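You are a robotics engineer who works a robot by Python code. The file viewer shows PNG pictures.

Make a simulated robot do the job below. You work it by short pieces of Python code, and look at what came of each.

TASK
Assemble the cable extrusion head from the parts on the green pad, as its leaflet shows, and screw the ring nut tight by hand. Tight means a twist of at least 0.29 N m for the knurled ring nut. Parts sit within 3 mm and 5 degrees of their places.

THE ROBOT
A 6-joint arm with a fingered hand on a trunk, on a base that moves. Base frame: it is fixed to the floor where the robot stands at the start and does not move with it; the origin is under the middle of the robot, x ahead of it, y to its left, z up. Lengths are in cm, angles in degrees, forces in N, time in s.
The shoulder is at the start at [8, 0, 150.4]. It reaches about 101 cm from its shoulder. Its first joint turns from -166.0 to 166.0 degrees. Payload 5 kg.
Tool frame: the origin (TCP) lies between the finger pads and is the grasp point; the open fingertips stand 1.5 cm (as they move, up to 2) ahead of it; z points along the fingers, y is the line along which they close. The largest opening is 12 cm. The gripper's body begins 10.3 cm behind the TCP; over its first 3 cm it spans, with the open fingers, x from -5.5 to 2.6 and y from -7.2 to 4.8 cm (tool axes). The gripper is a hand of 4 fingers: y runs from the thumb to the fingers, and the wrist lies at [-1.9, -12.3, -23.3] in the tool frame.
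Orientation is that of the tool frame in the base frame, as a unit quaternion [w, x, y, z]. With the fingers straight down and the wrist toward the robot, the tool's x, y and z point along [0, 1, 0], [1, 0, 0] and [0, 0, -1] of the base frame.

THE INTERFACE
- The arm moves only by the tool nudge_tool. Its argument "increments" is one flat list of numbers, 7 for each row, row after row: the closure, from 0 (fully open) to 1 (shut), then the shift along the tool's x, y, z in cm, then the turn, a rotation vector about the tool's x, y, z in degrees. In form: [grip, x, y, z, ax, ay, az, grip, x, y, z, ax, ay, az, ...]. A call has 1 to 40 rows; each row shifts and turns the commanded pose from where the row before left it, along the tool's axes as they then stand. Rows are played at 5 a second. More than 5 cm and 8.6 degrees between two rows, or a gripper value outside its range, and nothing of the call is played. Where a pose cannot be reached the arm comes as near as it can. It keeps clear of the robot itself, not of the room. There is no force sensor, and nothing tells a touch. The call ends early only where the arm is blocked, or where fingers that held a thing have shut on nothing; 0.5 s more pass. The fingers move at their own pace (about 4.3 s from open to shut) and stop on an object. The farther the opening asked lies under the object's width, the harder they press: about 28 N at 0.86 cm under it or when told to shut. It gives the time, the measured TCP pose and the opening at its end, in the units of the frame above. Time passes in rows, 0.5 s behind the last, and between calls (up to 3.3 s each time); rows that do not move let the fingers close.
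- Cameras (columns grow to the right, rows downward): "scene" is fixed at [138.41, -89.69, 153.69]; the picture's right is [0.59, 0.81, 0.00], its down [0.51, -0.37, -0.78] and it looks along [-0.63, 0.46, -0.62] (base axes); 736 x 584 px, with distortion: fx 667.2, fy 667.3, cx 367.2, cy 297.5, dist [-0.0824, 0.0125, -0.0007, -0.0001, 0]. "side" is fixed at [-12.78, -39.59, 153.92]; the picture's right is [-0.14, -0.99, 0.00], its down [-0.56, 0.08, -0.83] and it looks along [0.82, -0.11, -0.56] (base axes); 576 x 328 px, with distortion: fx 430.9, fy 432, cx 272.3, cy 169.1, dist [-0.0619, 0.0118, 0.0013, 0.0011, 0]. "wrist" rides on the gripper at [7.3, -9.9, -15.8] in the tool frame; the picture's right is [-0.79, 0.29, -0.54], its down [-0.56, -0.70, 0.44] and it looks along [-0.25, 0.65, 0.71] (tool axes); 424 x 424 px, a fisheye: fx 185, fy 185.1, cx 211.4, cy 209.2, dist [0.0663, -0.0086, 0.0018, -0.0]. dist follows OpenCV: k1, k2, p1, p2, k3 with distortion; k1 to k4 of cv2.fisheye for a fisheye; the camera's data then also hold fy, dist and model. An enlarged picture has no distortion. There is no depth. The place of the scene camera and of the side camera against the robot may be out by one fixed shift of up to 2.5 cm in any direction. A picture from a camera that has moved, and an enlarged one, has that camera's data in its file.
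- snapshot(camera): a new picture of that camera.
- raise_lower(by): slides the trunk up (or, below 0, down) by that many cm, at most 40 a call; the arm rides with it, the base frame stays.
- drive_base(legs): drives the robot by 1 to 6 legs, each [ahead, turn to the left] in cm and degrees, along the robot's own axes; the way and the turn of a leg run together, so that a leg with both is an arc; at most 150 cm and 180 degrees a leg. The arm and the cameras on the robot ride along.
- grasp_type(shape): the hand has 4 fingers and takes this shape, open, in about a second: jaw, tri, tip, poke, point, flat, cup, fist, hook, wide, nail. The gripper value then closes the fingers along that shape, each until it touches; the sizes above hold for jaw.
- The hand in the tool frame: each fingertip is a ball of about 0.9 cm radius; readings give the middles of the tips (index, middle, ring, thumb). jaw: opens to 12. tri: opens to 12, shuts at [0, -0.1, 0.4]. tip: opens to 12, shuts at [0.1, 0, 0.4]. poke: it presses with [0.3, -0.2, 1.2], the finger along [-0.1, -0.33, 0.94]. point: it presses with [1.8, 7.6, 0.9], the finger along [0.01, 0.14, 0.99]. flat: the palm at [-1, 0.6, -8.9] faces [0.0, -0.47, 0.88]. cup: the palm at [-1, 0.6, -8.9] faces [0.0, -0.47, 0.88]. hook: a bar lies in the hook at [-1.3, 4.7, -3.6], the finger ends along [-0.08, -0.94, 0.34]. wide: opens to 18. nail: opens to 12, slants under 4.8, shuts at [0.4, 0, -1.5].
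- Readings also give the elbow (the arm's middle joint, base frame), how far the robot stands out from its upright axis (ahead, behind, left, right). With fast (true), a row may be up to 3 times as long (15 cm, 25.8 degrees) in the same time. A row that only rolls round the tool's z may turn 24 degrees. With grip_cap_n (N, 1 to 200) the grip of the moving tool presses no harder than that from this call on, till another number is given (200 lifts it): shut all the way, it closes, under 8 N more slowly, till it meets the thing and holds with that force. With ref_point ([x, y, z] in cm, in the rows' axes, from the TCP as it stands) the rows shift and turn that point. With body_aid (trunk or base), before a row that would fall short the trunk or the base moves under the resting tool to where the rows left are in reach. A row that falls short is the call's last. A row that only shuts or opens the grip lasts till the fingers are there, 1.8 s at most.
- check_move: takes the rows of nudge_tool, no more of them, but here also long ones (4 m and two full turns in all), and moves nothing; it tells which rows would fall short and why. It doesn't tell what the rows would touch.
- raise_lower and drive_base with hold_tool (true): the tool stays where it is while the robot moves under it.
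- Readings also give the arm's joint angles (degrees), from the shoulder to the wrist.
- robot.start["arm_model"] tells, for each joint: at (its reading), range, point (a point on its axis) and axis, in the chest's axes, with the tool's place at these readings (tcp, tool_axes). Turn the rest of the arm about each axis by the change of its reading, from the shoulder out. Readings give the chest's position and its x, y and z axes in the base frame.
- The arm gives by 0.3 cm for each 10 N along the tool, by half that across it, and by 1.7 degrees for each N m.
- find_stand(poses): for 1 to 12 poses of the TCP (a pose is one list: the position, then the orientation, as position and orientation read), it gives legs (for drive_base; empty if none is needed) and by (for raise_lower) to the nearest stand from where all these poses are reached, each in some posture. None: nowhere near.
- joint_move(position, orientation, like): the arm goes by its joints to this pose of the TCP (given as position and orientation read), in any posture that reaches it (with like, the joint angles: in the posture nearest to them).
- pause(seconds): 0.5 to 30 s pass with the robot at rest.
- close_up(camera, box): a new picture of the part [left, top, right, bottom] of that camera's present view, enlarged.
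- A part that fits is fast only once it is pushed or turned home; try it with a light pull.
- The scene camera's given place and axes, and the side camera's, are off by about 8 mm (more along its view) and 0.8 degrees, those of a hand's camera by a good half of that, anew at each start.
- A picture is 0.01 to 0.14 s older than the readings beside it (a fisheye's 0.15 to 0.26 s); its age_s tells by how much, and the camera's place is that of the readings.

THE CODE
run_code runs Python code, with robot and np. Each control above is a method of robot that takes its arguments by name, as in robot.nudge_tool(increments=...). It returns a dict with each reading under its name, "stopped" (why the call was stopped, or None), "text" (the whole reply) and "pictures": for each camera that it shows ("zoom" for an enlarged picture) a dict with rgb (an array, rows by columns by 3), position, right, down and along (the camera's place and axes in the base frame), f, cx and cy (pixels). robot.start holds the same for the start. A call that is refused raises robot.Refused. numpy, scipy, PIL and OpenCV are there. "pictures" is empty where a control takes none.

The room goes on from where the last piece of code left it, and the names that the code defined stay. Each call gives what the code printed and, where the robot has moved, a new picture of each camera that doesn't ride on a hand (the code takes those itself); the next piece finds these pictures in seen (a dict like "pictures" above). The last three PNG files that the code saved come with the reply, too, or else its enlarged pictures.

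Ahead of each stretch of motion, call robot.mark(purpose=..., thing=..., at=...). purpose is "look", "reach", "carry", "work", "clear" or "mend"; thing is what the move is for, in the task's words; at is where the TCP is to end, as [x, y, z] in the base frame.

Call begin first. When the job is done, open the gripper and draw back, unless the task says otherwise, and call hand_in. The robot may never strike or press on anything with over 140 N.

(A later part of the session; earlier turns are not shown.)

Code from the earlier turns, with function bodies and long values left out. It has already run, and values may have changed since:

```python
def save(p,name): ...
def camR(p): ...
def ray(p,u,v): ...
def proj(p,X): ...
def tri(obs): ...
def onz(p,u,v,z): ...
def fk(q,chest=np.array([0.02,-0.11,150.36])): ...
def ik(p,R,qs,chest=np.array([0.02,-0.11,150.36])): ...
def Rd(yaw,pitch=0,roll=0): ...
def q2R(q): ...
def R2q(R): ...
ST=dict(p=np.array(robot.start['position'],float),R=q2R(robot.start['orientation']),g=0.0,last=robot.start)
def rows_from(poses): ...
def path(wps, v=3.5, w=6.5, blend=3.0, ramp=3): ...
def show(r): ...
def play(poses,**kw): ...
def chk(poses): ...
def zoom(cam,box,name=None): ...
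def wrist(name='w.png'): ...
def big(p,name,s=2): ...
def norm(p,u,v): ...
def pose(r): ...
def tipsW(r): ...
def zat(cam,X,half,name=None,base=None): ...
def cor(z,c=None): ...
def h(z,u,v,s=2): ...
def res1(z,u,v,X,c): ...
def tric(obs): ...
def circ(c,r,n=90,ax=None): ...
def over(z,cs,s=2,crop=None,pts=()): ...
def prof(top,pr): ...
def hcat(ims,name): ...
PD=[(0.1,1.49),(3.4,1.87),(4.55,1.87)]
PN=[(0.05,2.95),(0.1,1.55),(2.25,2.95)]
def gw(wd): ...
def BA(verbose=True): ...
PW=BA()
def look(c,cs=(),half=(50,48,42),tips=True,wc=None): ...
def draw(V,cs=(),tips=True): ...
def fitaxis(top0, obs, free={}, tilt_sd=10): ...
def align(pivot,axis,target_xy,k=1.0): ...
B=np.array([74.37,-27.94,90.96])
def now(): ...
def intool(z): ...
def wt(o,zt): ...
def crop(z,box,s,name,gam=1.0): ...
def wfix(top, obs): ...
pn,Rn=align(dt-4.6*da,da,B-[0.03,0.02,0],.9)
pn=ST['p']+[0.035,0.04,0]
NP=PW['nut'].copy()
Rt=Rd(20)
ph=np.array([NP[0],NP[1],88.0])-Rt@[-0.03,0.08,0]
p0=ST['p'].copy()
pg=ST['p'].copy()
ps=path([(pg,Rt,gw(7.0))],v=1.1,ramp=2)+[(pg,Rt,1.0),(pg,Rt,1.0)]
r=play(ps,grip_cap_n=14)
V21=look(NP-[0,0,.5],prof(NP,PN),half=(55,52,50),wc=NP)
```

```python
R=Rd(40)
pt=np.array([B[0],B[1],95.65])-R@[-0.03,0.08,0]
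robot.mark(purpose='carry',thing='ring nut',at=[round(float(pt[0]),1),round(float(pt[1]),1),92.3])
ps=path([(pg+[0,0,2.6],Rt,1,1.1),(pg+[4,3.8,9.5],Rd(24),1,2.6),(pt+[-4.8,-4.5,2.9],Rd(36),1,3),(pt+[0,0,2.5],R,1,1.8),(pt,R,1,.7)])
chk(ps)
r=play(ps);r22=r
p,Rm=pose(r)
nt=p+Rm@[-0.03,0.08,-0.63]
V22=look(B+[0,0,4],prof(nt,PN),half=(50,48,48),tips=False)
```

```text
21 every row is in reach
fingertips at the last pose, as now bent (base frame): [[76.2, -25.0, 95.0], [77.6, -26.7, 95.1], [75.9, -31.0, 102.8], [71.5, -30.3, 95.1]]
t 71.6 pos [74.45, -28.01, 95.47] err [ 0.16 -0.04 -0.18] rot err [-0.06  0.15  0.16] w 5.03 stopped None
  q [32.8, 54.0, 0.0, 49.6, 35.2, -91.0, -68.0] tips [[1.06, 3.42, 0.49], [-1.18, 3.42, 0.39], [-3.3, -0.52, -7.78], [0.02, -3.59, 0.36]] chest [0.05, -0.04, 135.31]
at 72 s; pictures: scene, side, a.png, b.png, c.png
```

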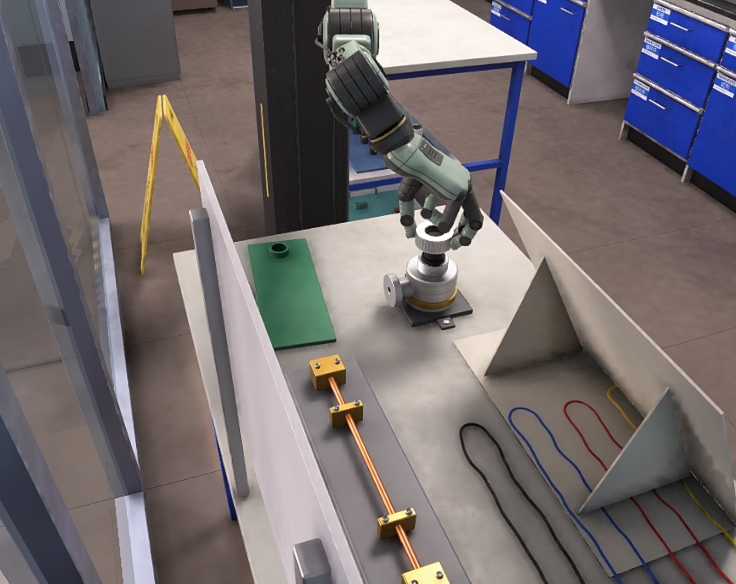

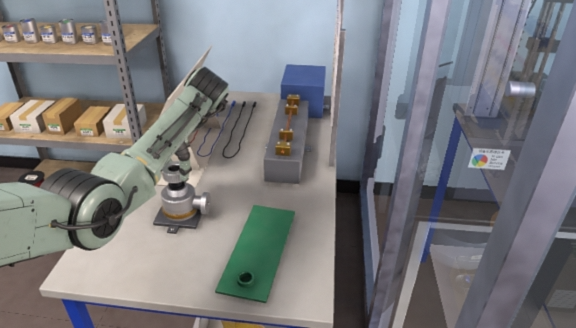

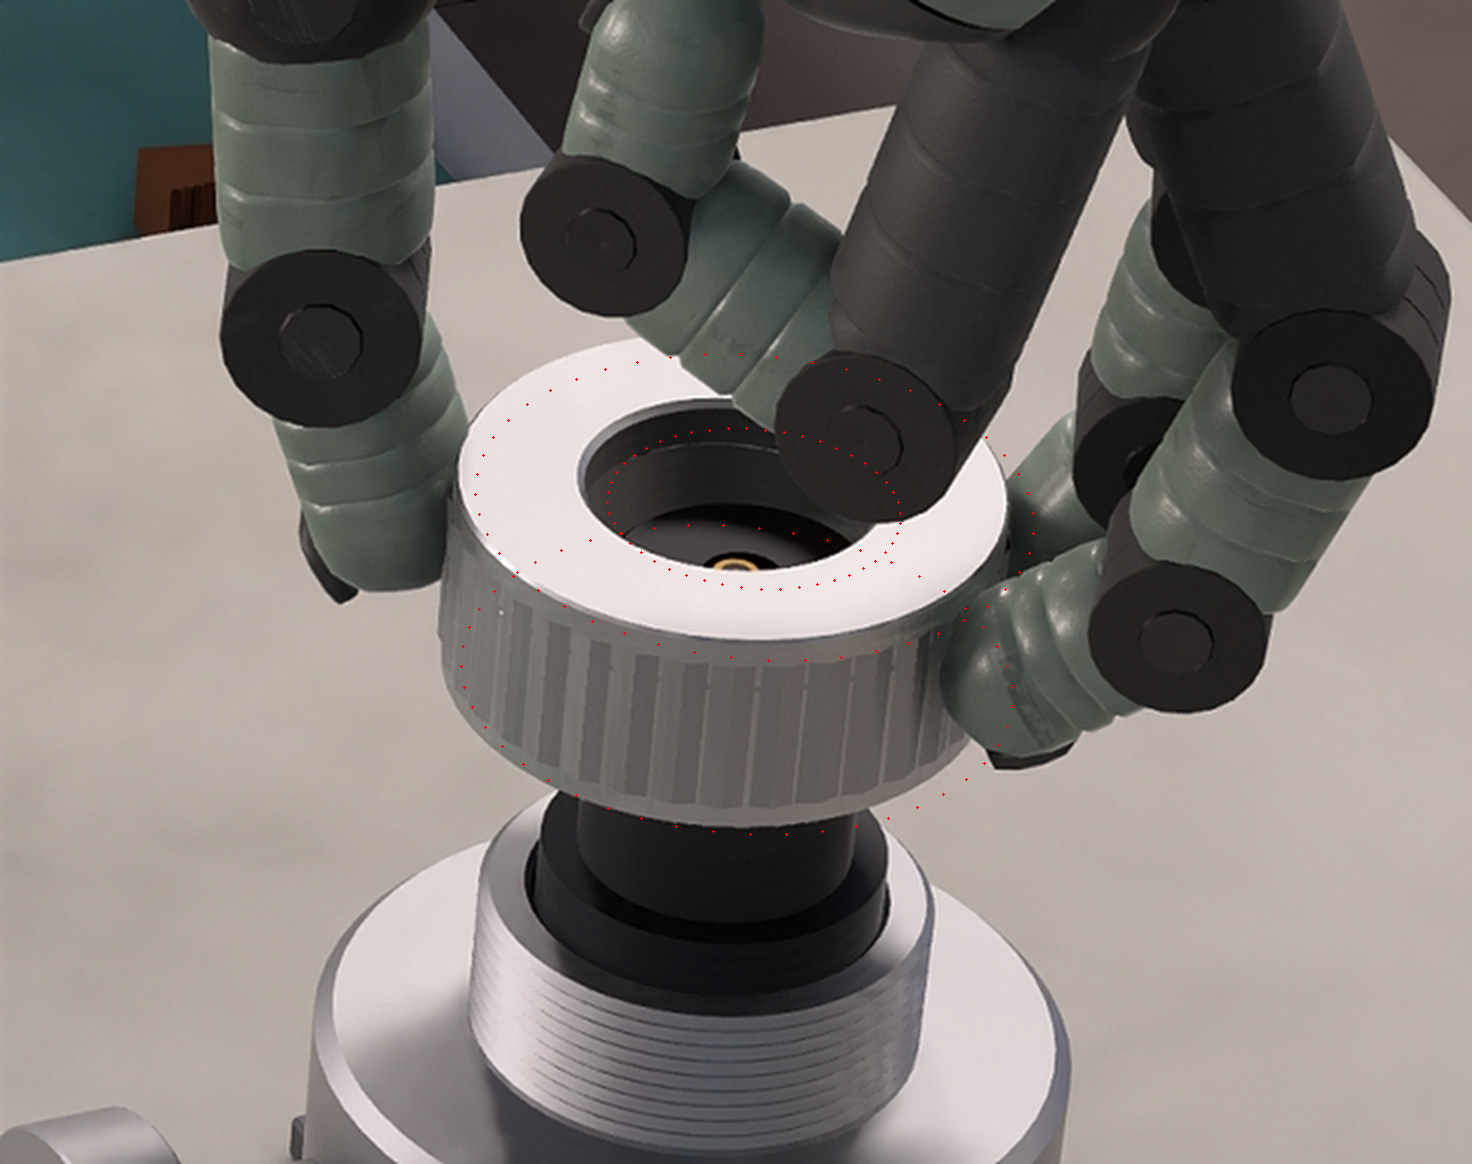

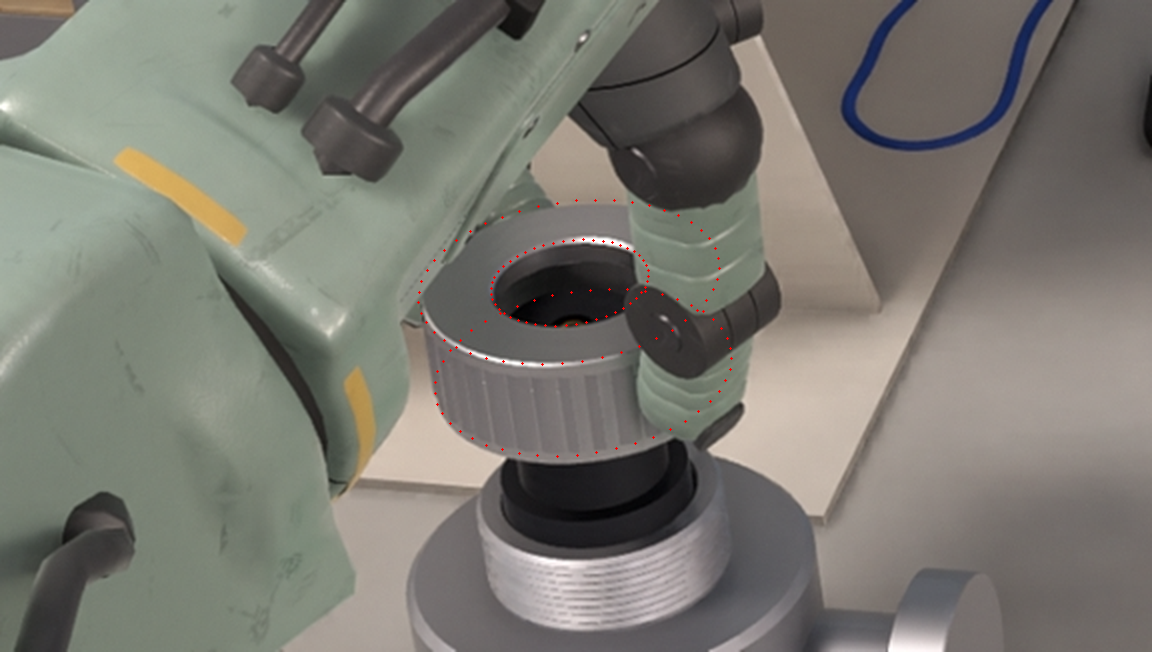

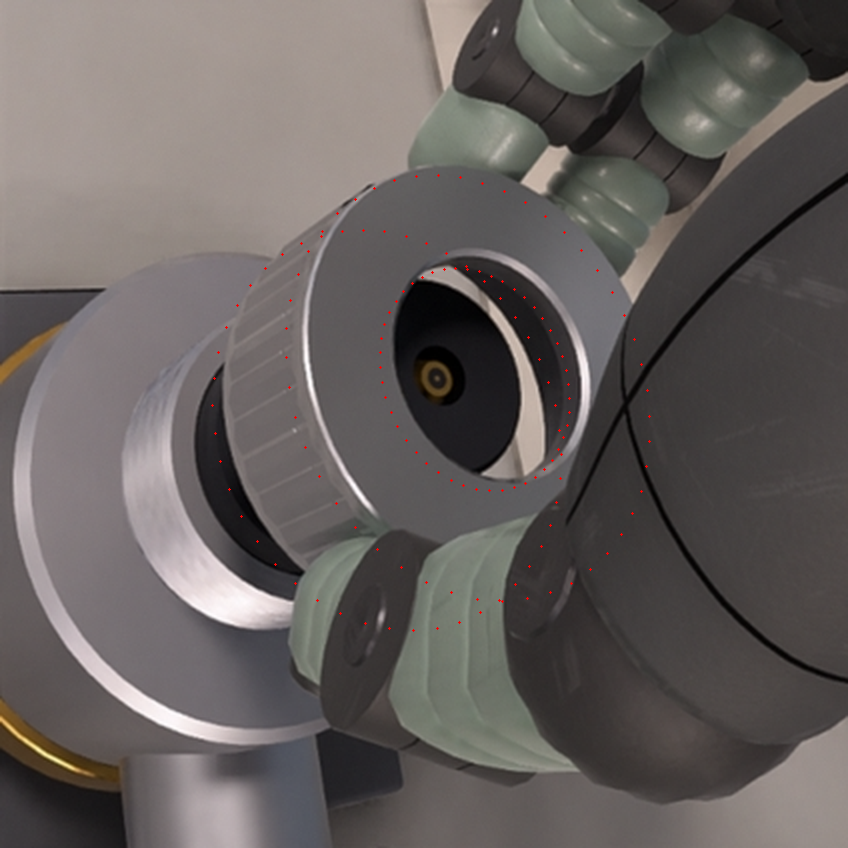

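```python
a,b,d=V22
ob=[('sil',h(*o),0,1.49) for o in [(a,579,810),(a,855,830),(b,518,470),(b,668,455)]]+[('sil',h(*o),0,1.88) for o in [(a,537,860),(a,887,885),(b,502,495),(b,692,470)]]+[('cir',h(a,745,504),.05,1.47),('cir',h(a,730,943),3.4,1.87)]
DT,_=fitaxis(np.array([B[0],B[1],95.]),ob,tilt_sd=.1)
ob=[('cir',h(a,*o),0,'ro') for o in [(461,470),(520,563),(600,609),(760,638),(900,620),(1006,515),(640,339),(540,373)]]
ob+=[('cir',h(a,*o),0,'ri') for o in [(577,476),(620,419),(700,394),(680,564),(780,573),(850,553)]]
ob+=[('cir',h(*o),'hb','rb') for o in [(a,442,665),(a,500,750),(a,600,804),(a,750,827),(a,880,803),(b,450,425),(b,500,455),(b,570,464),(b,640,452)]]
ob+=[('cir',h(b,*o),0.03,'rc') for o in [(424,315),(470,353),(550,364),(620,356),(600,204)]]+[('cir',h(b,*o),0,'ri') for o in [(580,237),(491,295),(560,328)]]
nt,na=fitaxis(nt,ob,dict(ro=(2.92,.05),ri=(1.63,.05),hb=(2.28,.05),rb=(2.95,.05),rc=(2.95,.05)))
print('hole',nt-.3*na,'die',DT,'in tool(cmd)',ST['R'].T@(nt-ST['p']))
# wrist check in the tool frame: on the pad, and now
def wfit(z,oo,ii):
    zt=intool(z);Fl=np.diag([1,-1,-1.]);zt['position']=Fl@zt['position']
    for k in('right','down','along'): zt[k]=Fl@zt[k]
    zt.pop('fix',None)
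    return fitaxis(np.array([0,0,.6]),[('cir',h(zt,*o),0.03,2.95) for o in oo]+[('cir',h(zt,*o),0.03,1.6) for o in ii])
wfit(V21[2],[(247,380),(262,290),(275,490),(400,215),(490,255),(555,335)],[(410,300),(480,340),(519,430),(331,390),(440,520),(370,480)])
wfit(d,[(305,345),(320,250),(335,455),(440,166),(550,204),(625,295)],[(470,253),(545,295),(584,390),(393,340),(510,482),(430,436)]);
```

```text
top [ 74.4  -27.92  95.02] lean deg [ 0.01 -0.  ] {} sd [0.02 0.01 0.02] [0.1 0.1] 
 res [ 0.4  0.2  0.7 -0.1  1.2  1.2  0.9  1.4  1.6  1.7  0.1 -0.   0.   0.   0. ]
top [ 74.27 -28.06  96.18] lean deg [ 0.79 -0.16] {'ro': np.float64(2.87), 'ri': np.float64(1.66), 'hb': np.float64(2.35), 'rb': np.float64(2.92), 'rc': np.float64(2.94)} sd [0.01 0.01 0.01] [0.24 0.37] 
 res [ 0.6 -1.4 -0.4 -0.6  1.1  0.6  0.8 -1.7 -0.2 -0.4  2.5  0.2  0.7  0.7  0.1 -1.1  0.1  0.2 -0.7 -0.7  0.1  1.4  1.7 -0.4 -0.3 -0.5  1.3  0.1 -0.2 -2.8  0.5
 -1.   0.6  1.4 -0.6 -0.2  0.1 -0.  -0.1 -0.   0. ]
hole [ 74.27 -28.06  95.88] die [ 74.4  -27.92  95.02] in tool(cmd) [-0.06 -0.07 -0.53]
top [-0.01 -0.04  0.79] lean deg [-1.21 -1.81] {} sd [0.07 0.12 0.18] [0.84 1.01] 
 res [-0.6  0.2 -0.5  0.1  0.8  0.2 -0.4 -1.   0.3  1.   0.  -0.1 -0.1 -0.2 -0.  -0.   0.1]
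top [-0.13 -0.14  0.55] lean deg [-1.41 -1.43] {} sd [0.07 0.11 0.17] [0.83 1.  ] 
 res [-0.1 -0.1  0.  -0.3  0.5  0.3  0.3 -0.9 -0.1  0.5  0.3 -0.7 -0.1 -0.1 -0.1 -0.1 -0. ]
at 72 s; pictures: none, as the robot has not moved
```

```python
B=np.array([74.38,-27.93,90.98])
pn,Rn=align(nt-.3*na,na,B,.4)
r=play(path([(pn-[0,0,.35],Rn,1,.3),(pn-[0,0,2.65],Rn,1,.4)],ramp=1.5));r23=r
V23=look(B+[0,0,1.8],prof([B[0],B[1],nt[2]-2.65],PN),half=(46,42,46),tips=False)
```

```text
t 73.9 pos [74.4, -27.84, 92.85] err [-0.    0.   -0.15] rot err [-0.05 -0.01  0.16] w 5.04 stopped None
  q [32.7, 52.9, 0.0, 47.4, 35.1, -87.8, -70.1] tips [[1.18, 3.45, 0.46], [-1.18, 3.42, 0.39], [-3.3, -0.52, -7.78], [0.02, -3.59, 0.36]] chest [0.05, -0.04, 135.31]
at 74 s; pictures: scene, side, a.png, b.png, c.png
```

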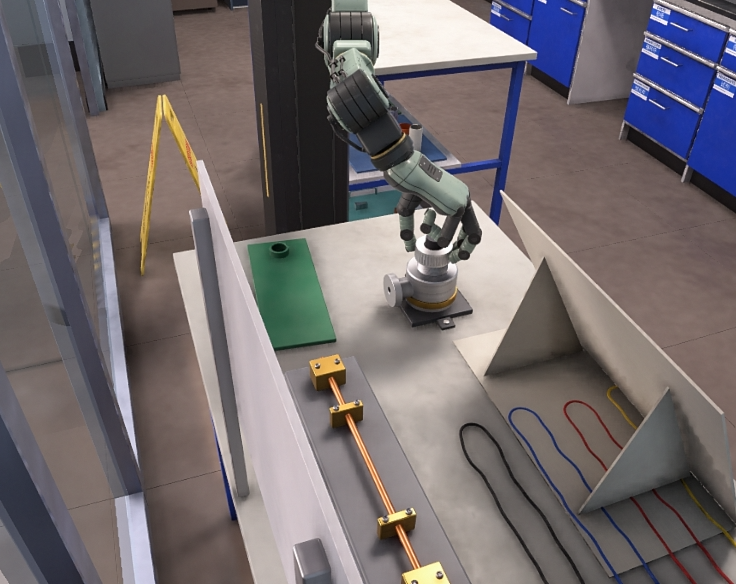

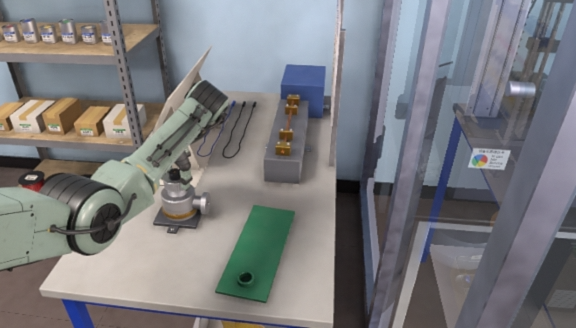

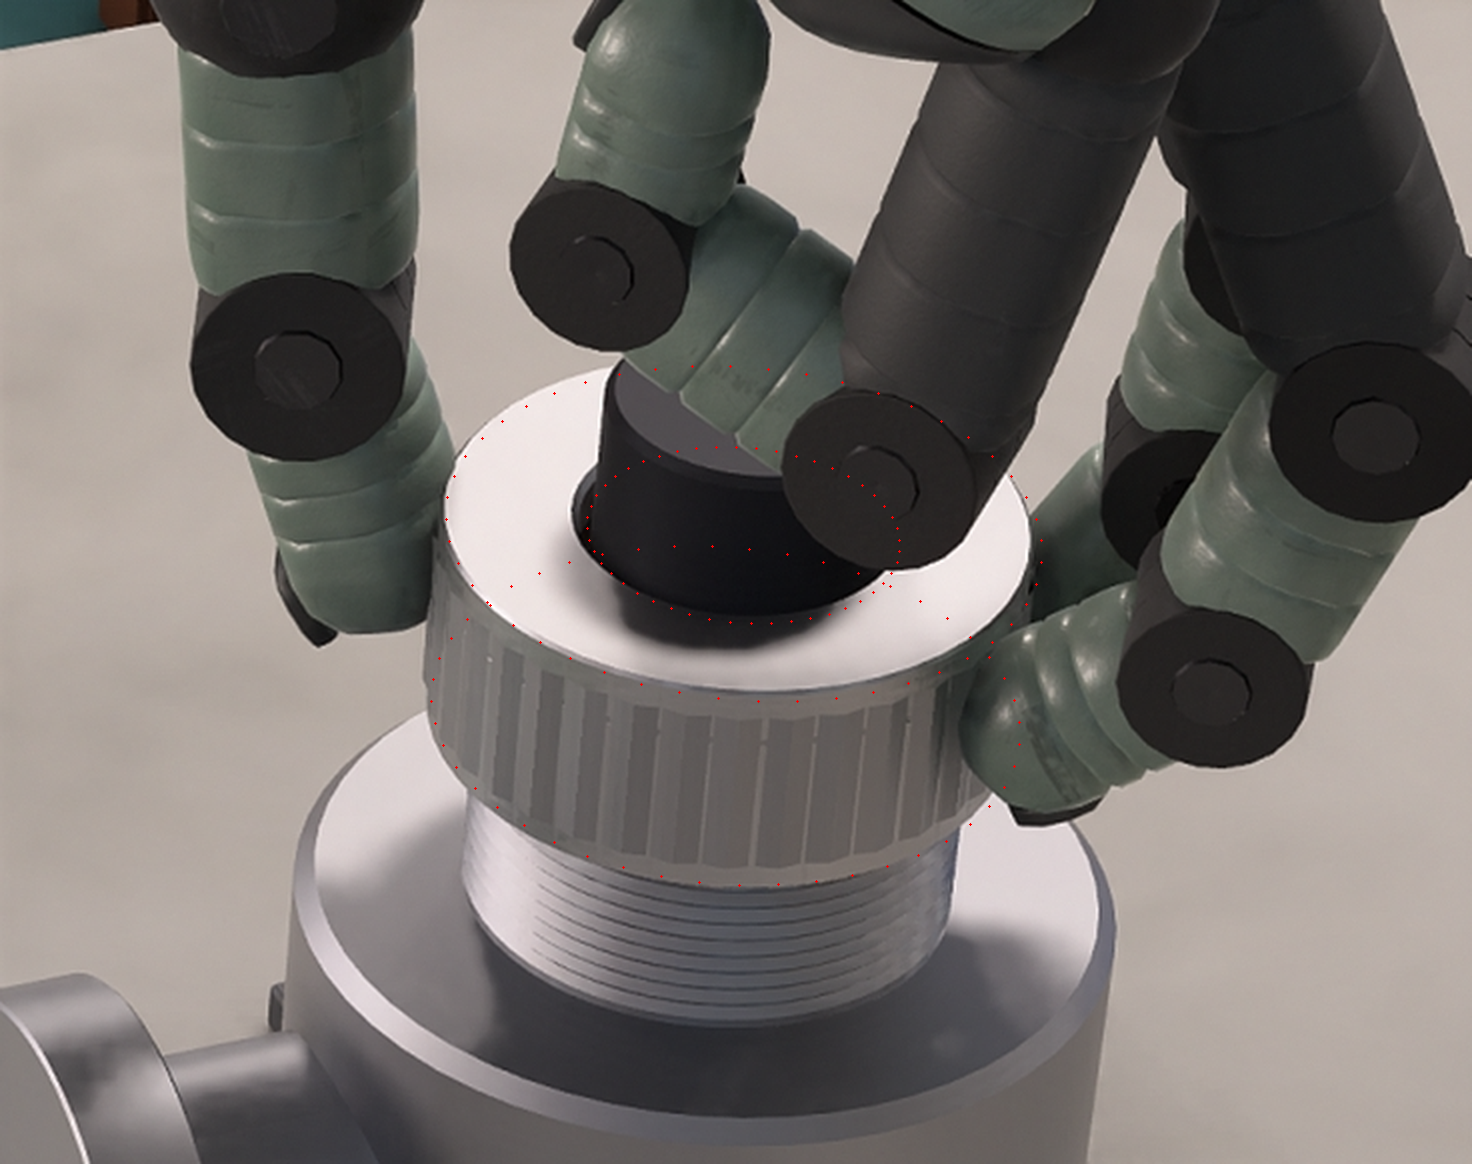

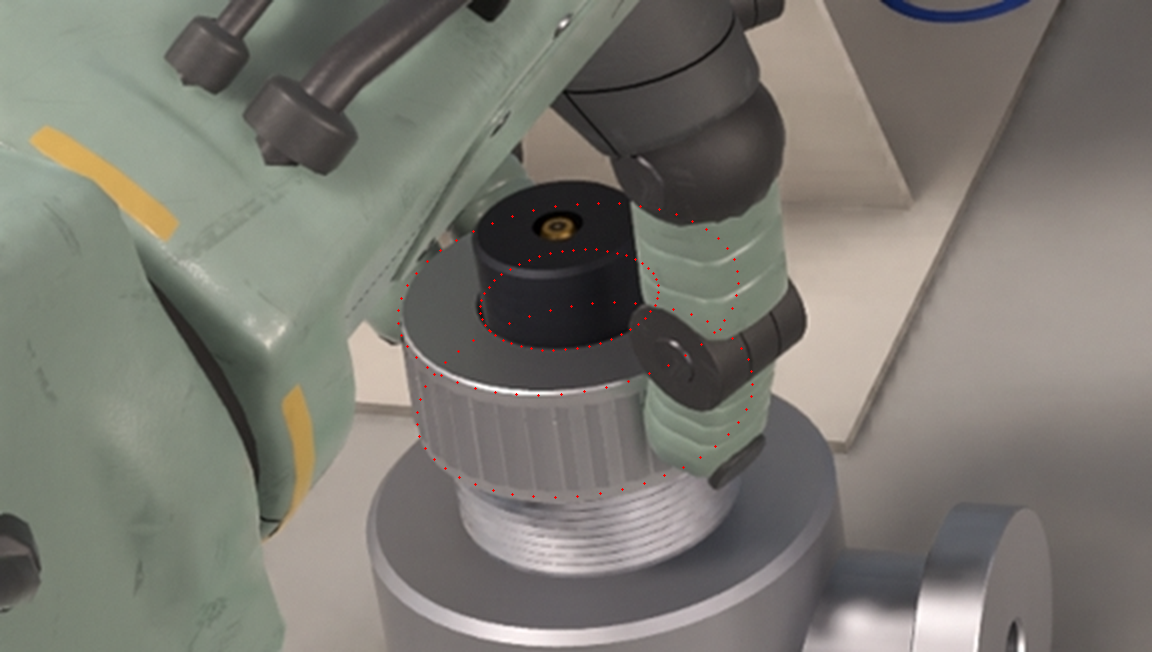

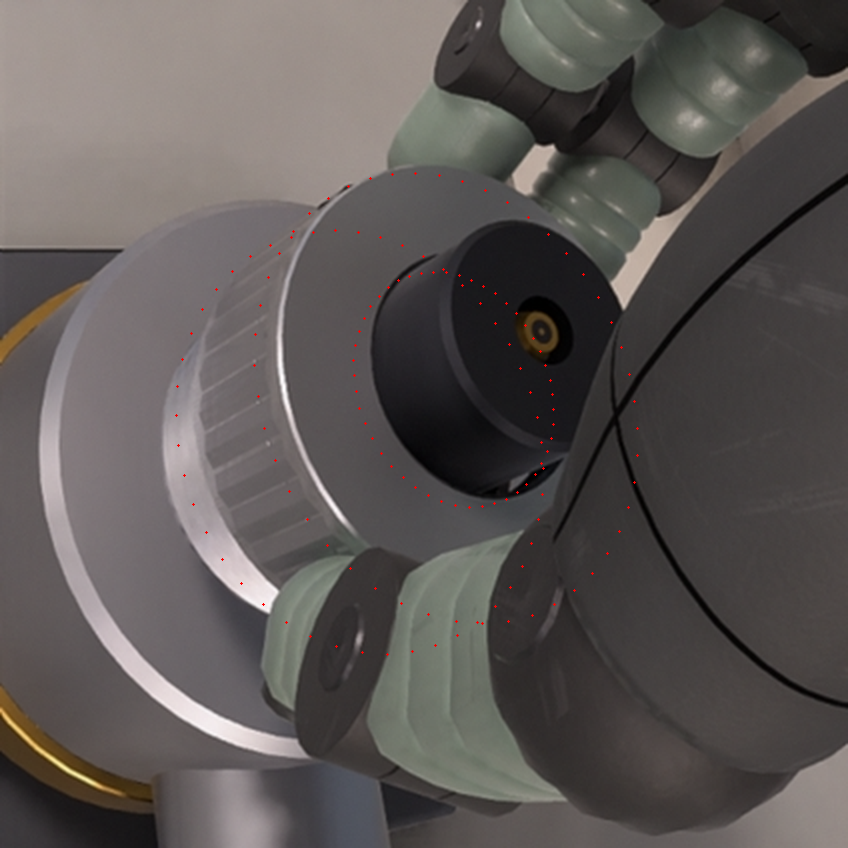

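```python
PN=[(0.0,2.87),(0.0,1.66),(2.35,2.92)]
pn=ST['p']+[0.05,0.04,0]
r=play([(pn-[0,0,z],Rn,1) for z in(.1,.28,.46,.6)]);r24=r
V24=look(B+[0,0,1.8],prof([B[0],B[1],nt[2]-3.25],PN),half=(46,42,46),tips=False)
```

```text
t 74.9 pos [74.51, -27.72, 92.22] err [ 0.06  0.08 -0.18] rot err [ 0.06 -0.06 -0.05] w 4.99 stopped None
  q [32.6, 53.1, 0.0, 46.1, 35.1, -86.8, -70.7] tips [[1.18, 3.45, 0.46], [-1.18, 3.42, 0.39], [-3.3, -0.52, -7.78], [0.02, -3.59, 0.36]] chest [0.05, -0.05, 135.31]
at 75 s; pictures: scene, side, a.png, b.png, c.png
```

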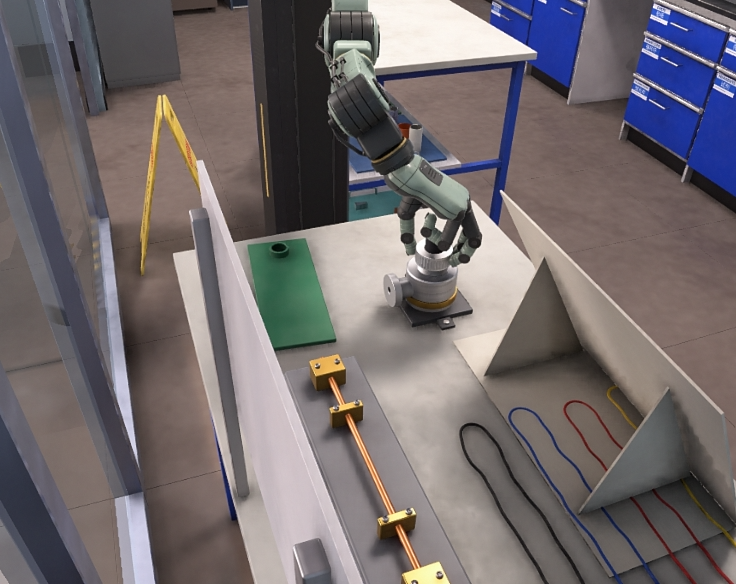

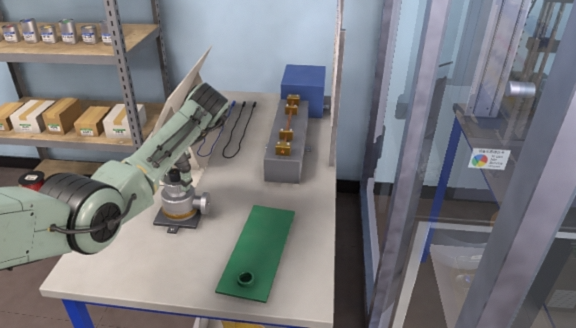

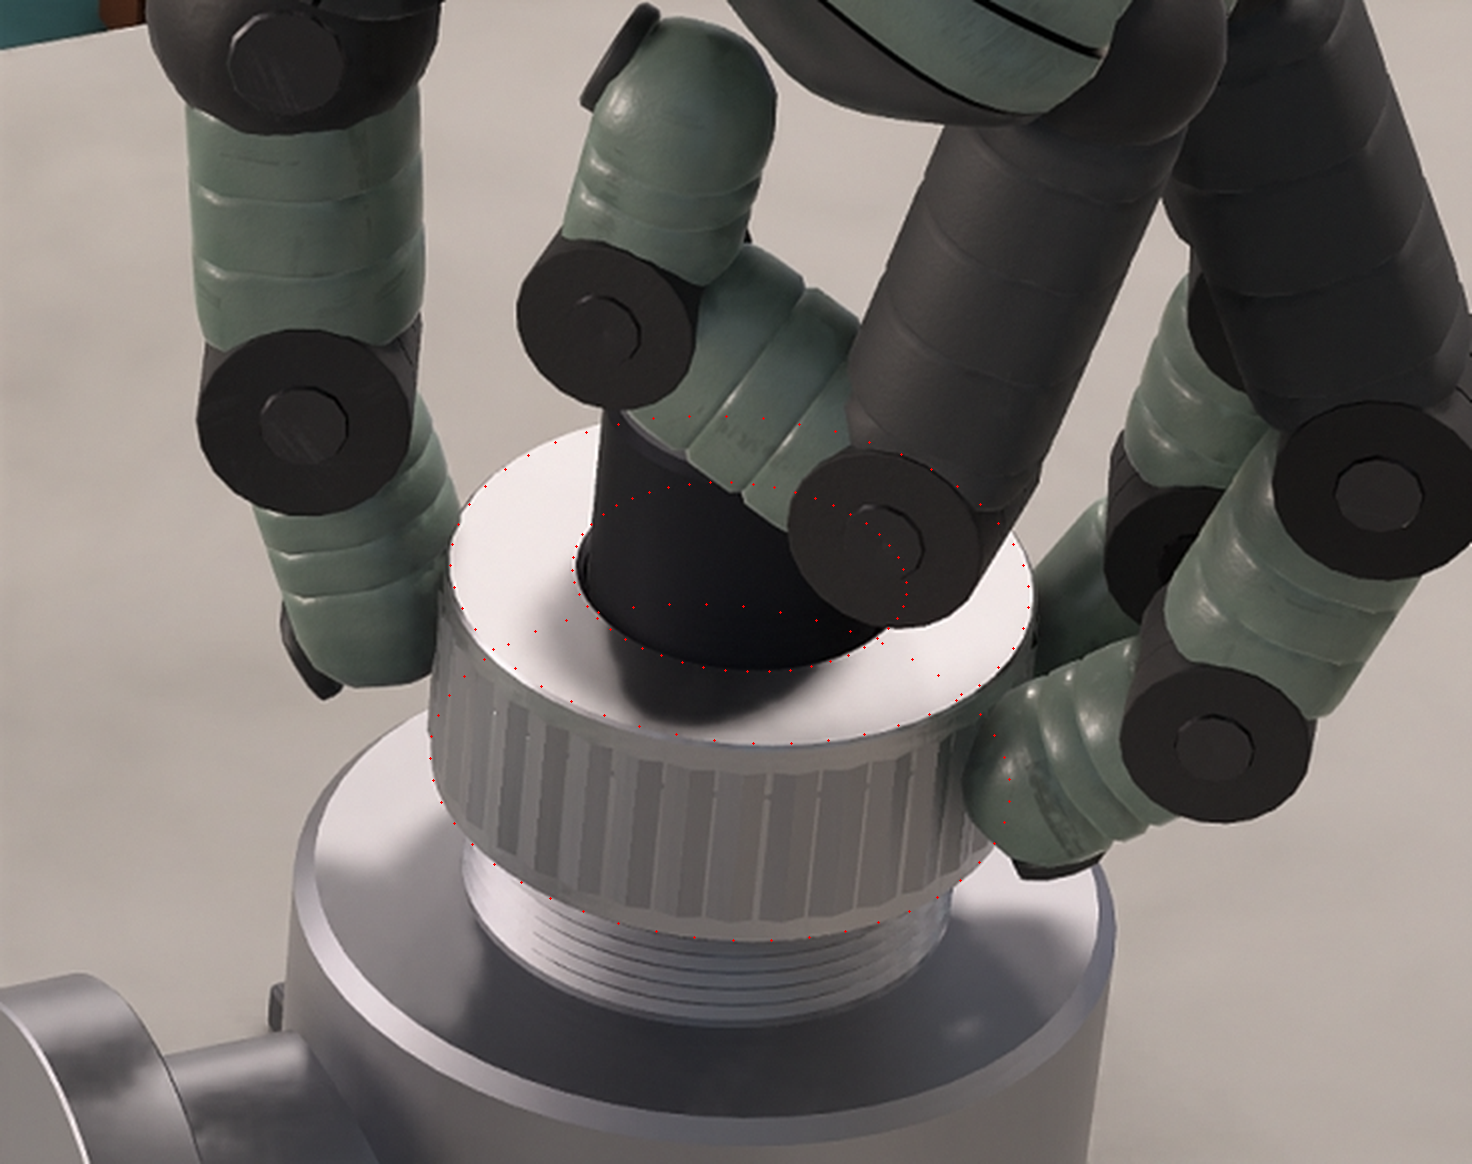

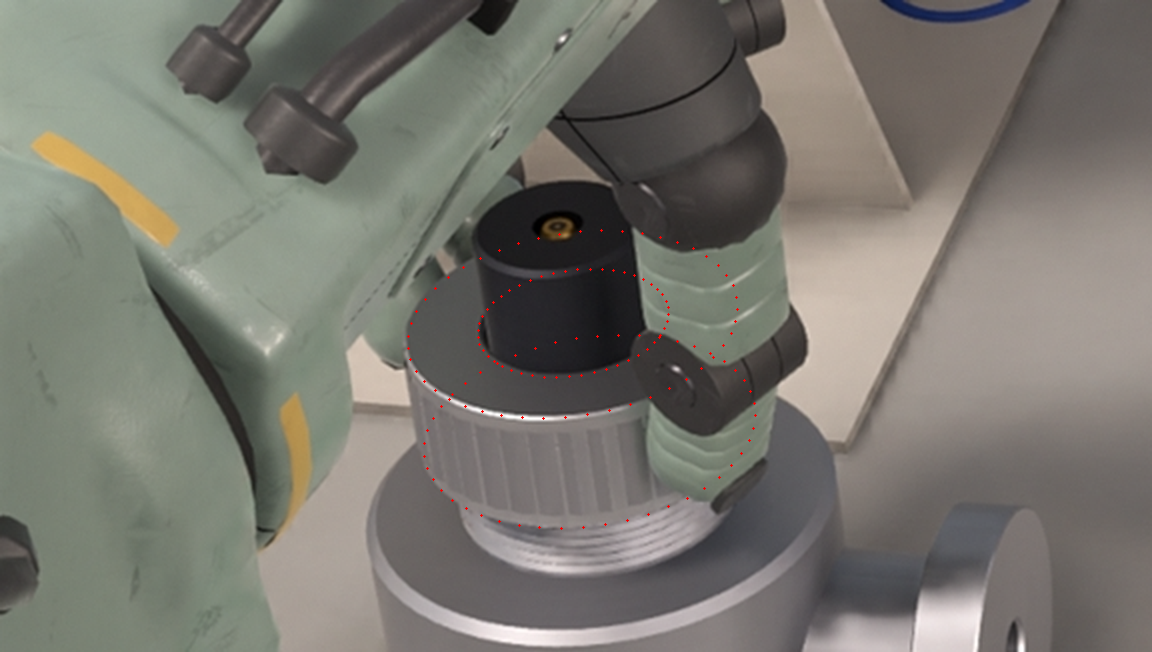

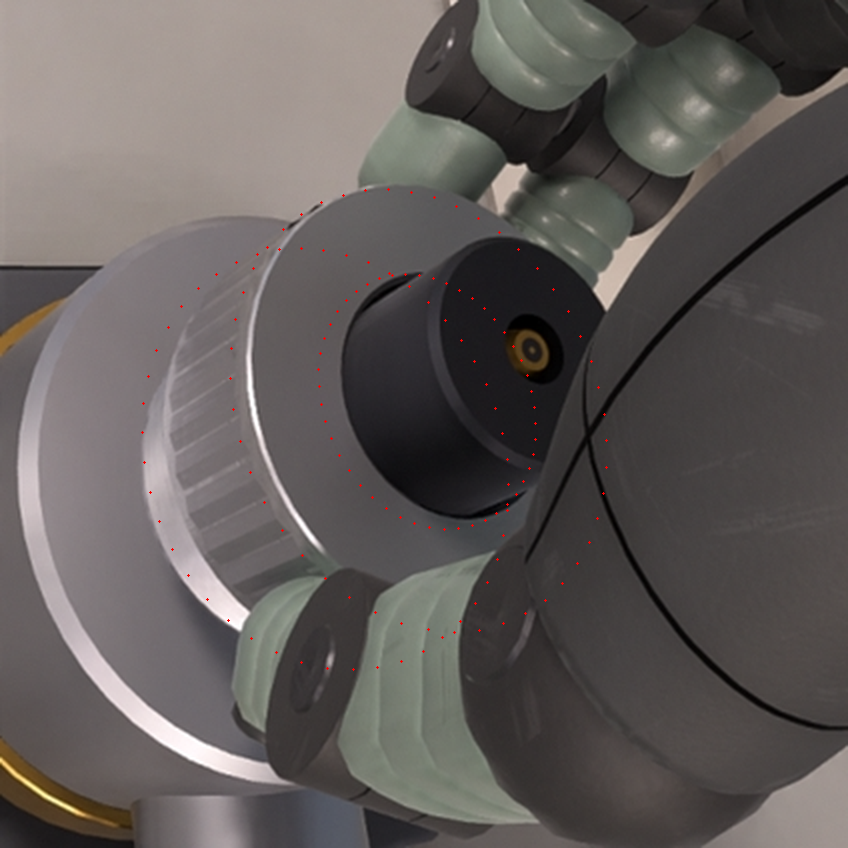

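```python
from scipy.ndimage import map_coordinates
def nutz(z,lo=91.6,hi=93.8):
    g=z['rgb'].astype(float).mean(2);zs=np.arange(lo,hi,.01);sc=[]
    t=np.radians(np.arange(-110,25,2.));zc=cor(z)
    for zz in zs:
        f=lambda r_:map_coordinates(g,proj(zc,np.c_[B[0]+r_*np.cos(t),B[1]+r_*np.sin(t),0*t+zz])[:,::-1].T,order=1)
        sc.append(np.clip(f(2.82)-f(2.92),-20,60).mean())
    i=int(np.argmax(sc));return round(zs[i],2),round(sc[i],1)
print(nutz(V23[0]),nutz(V24[0]))
pn=ST['p'].copy()
r=play([(pn-[0,0,z],Rn,1) for z in(.12,.27,.42,.52)]);r25=r
V25=look(B+[0,0,1.3],prof([B[0],B[1],nt[2]-3.77],PN),half=(46,42,46),tips=False);print(nutz(V25[0]),'free would be',nt[2]-3.77)
```

```text
(np.float64(93.56), np.float64(31.9)) (np.float64(92.87), np.float64(45.0))
t 76.0 pos [74.48, -27.87, 92.09] err [ 0.03 -0.07  0.21] rot err [-0.04 -0.27  0.05] w 4.99 stopped None
  q [32.6, 53.1, 0.0, 45.5, 35.1, -86.2, -71.1] tips [[1.18, 3.45, 0.46], [-1.18, 3.42, 0.39], [-3.3, -0.52, -7.78], [0.02, -3.59, 0.36]] chest [-0.09, 0.05, 135.38]
(np.float64(92.69), np.float64(30.0)) free would be 92.40641746615405
at 76 s; pictures: scene, side, a.png, b.png, c.png
```

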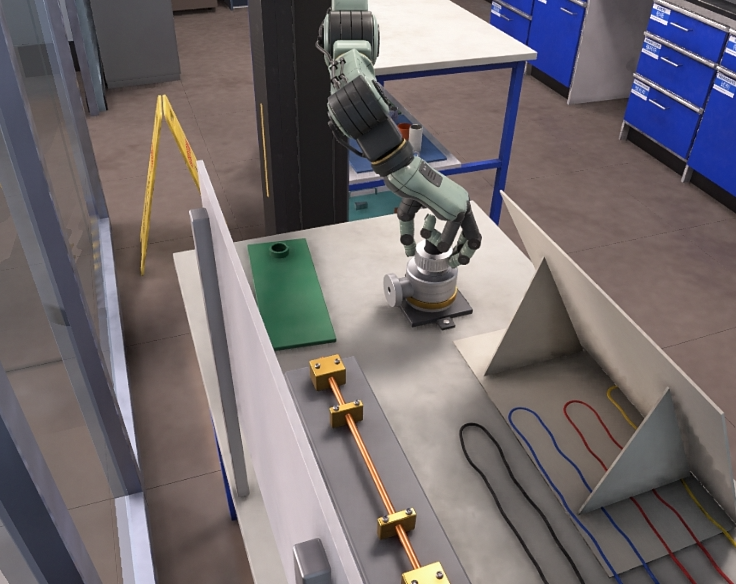

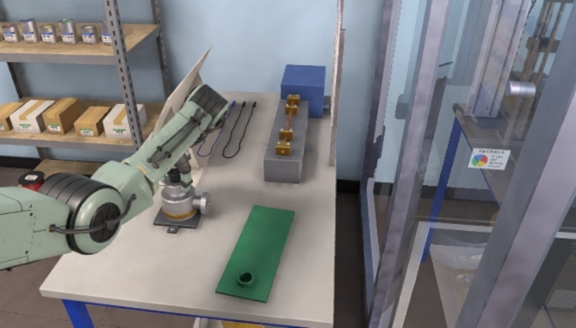

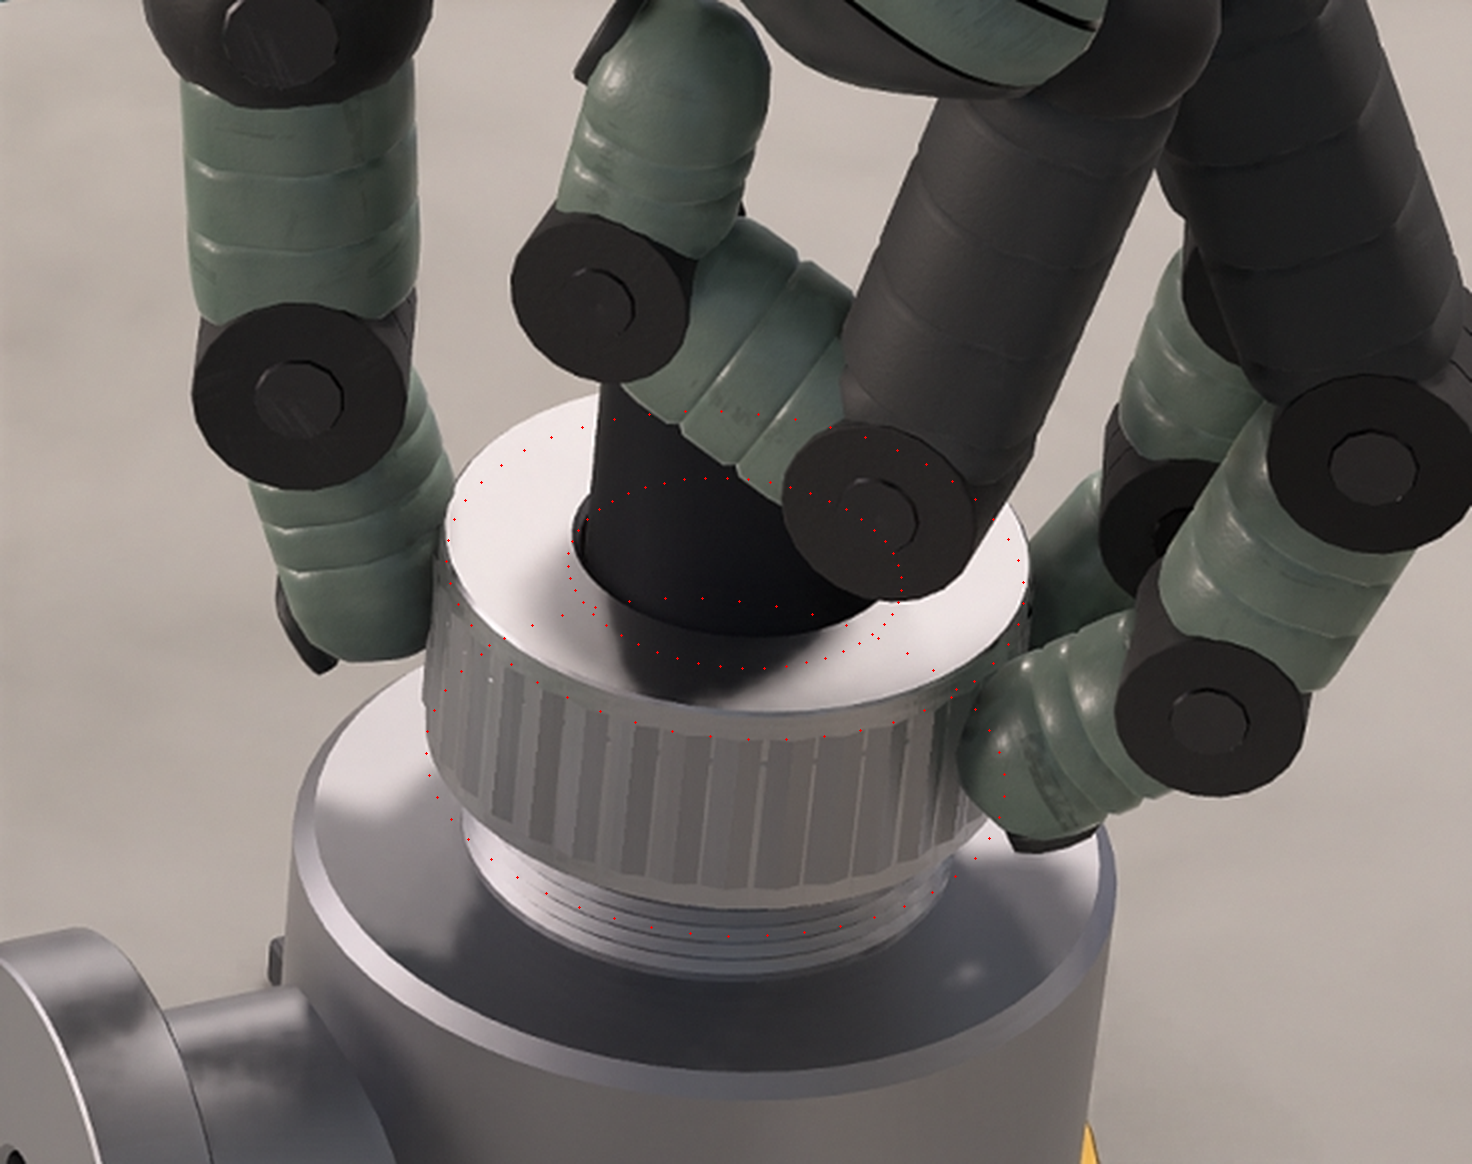

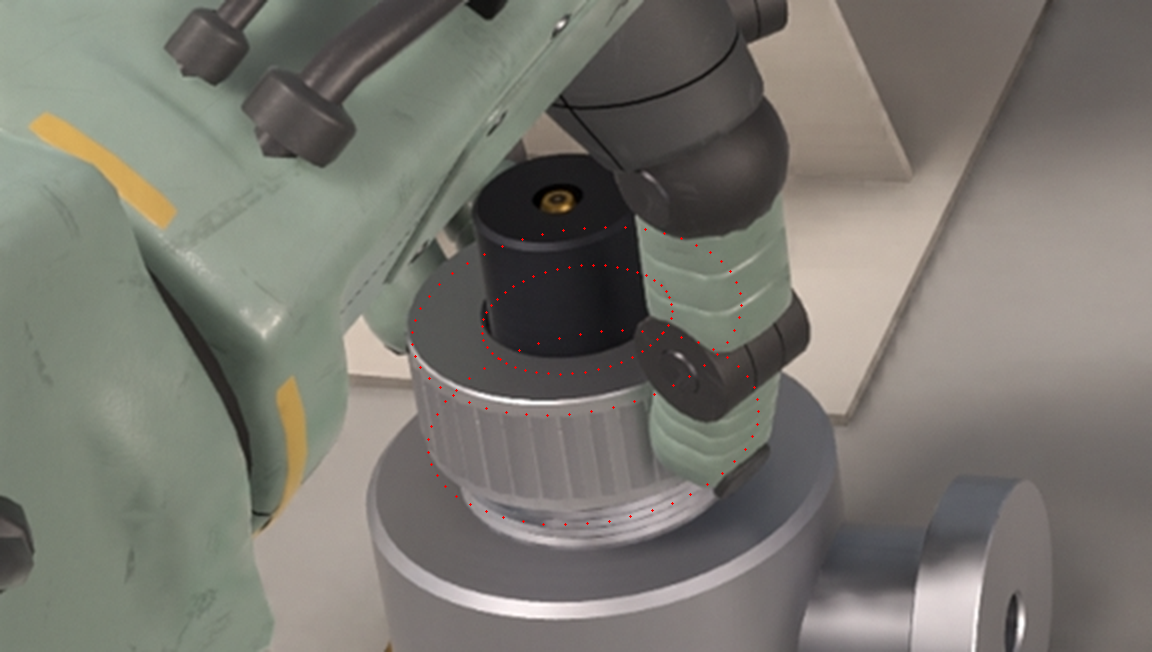

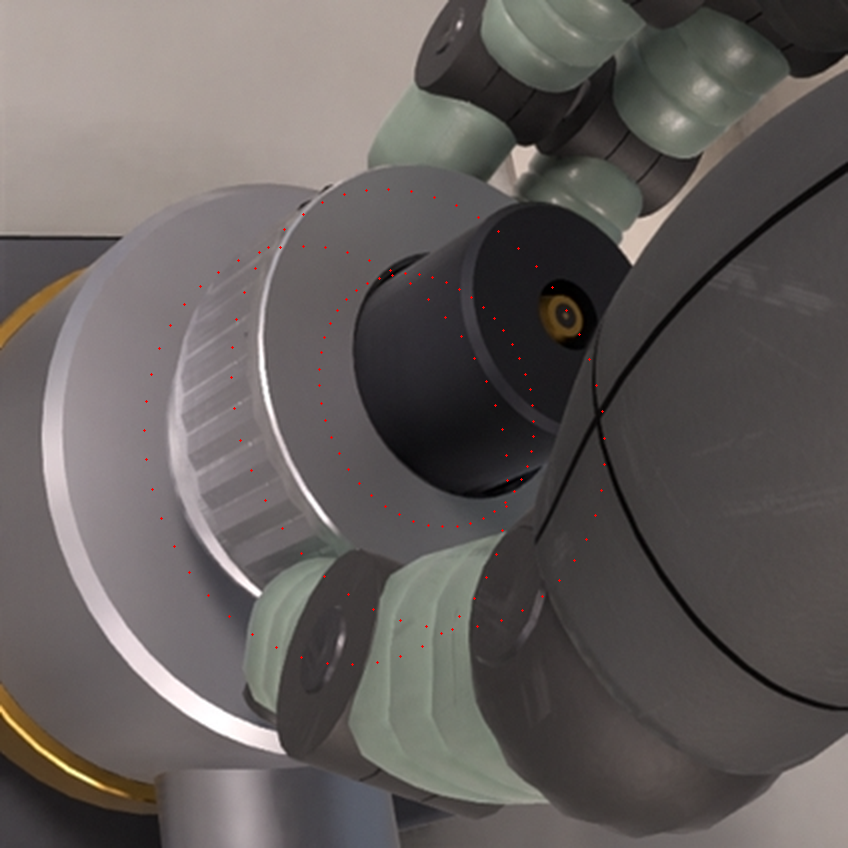

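```python
def pn_at(yaw,z):
    f=(40-yaw)/135
    return np.array([74.45-0.01*f,-27.80-0.06*f,z])
def turn(y0,y1,z0,z1,g=1,w=8.4,ramp=1.5):
    T=abs(y1-y0)/w;n=int(np.ceil(T+ramp));out=[]
    for t in np.linspace(0,T+ramp,n+1)[1:]:
        f=np.clip(np.linspace(t-ramp,t,15),0,T).mean()/T;y=y0+(y1-y0)*f
        out.append((pn_at(y,z0+(z1-z0)*f),Rd(y),g))
    return out
z0=ST['p'][2]
robot.mark(purpose='work',thing='ring nut',at=[74.4,-27.9,round(float(z0),1)])
ps=turn(40,-95,z0+.04,z0-0.02);chk(ps)
r=play(ps);r26=r
V26=look(B+[0,0,1.3],prof([B[0],B[1],92.7],PN),half=(46,42,46),tips=False);print(nutz(V26[0]))
```

```text
18 every row is in reach
fingertips at the last pose, as now bent (base frame): [[75.4, -31.3, 91.3], [73.1, -31.1, 91.4], [71.2, -27.1, 99.6], [74.8, -24.3, 91.4]]
t 79.9 pos [74.49, -27.83, 92.04] err [0.05 0.03 0.18] rot err [ 0.01  0.23 -0.07] w 4.95 stopped None
  q [13.3, 49.1, 0.0, 53.4, -36.6, -94.9, 76.0] tips [[1.18, 3.45, 0.46], [-1.18, 3.42, 0.39], [-3.3, -0.52, -7.78], [0.02, -3.59, 0.36]] chest [-0.06, 0.07, 135.37]
(np.float64(92.31), np.float64(10.2))
at 80 s; pictures: scene, side, a.png, b.png, c.png
```

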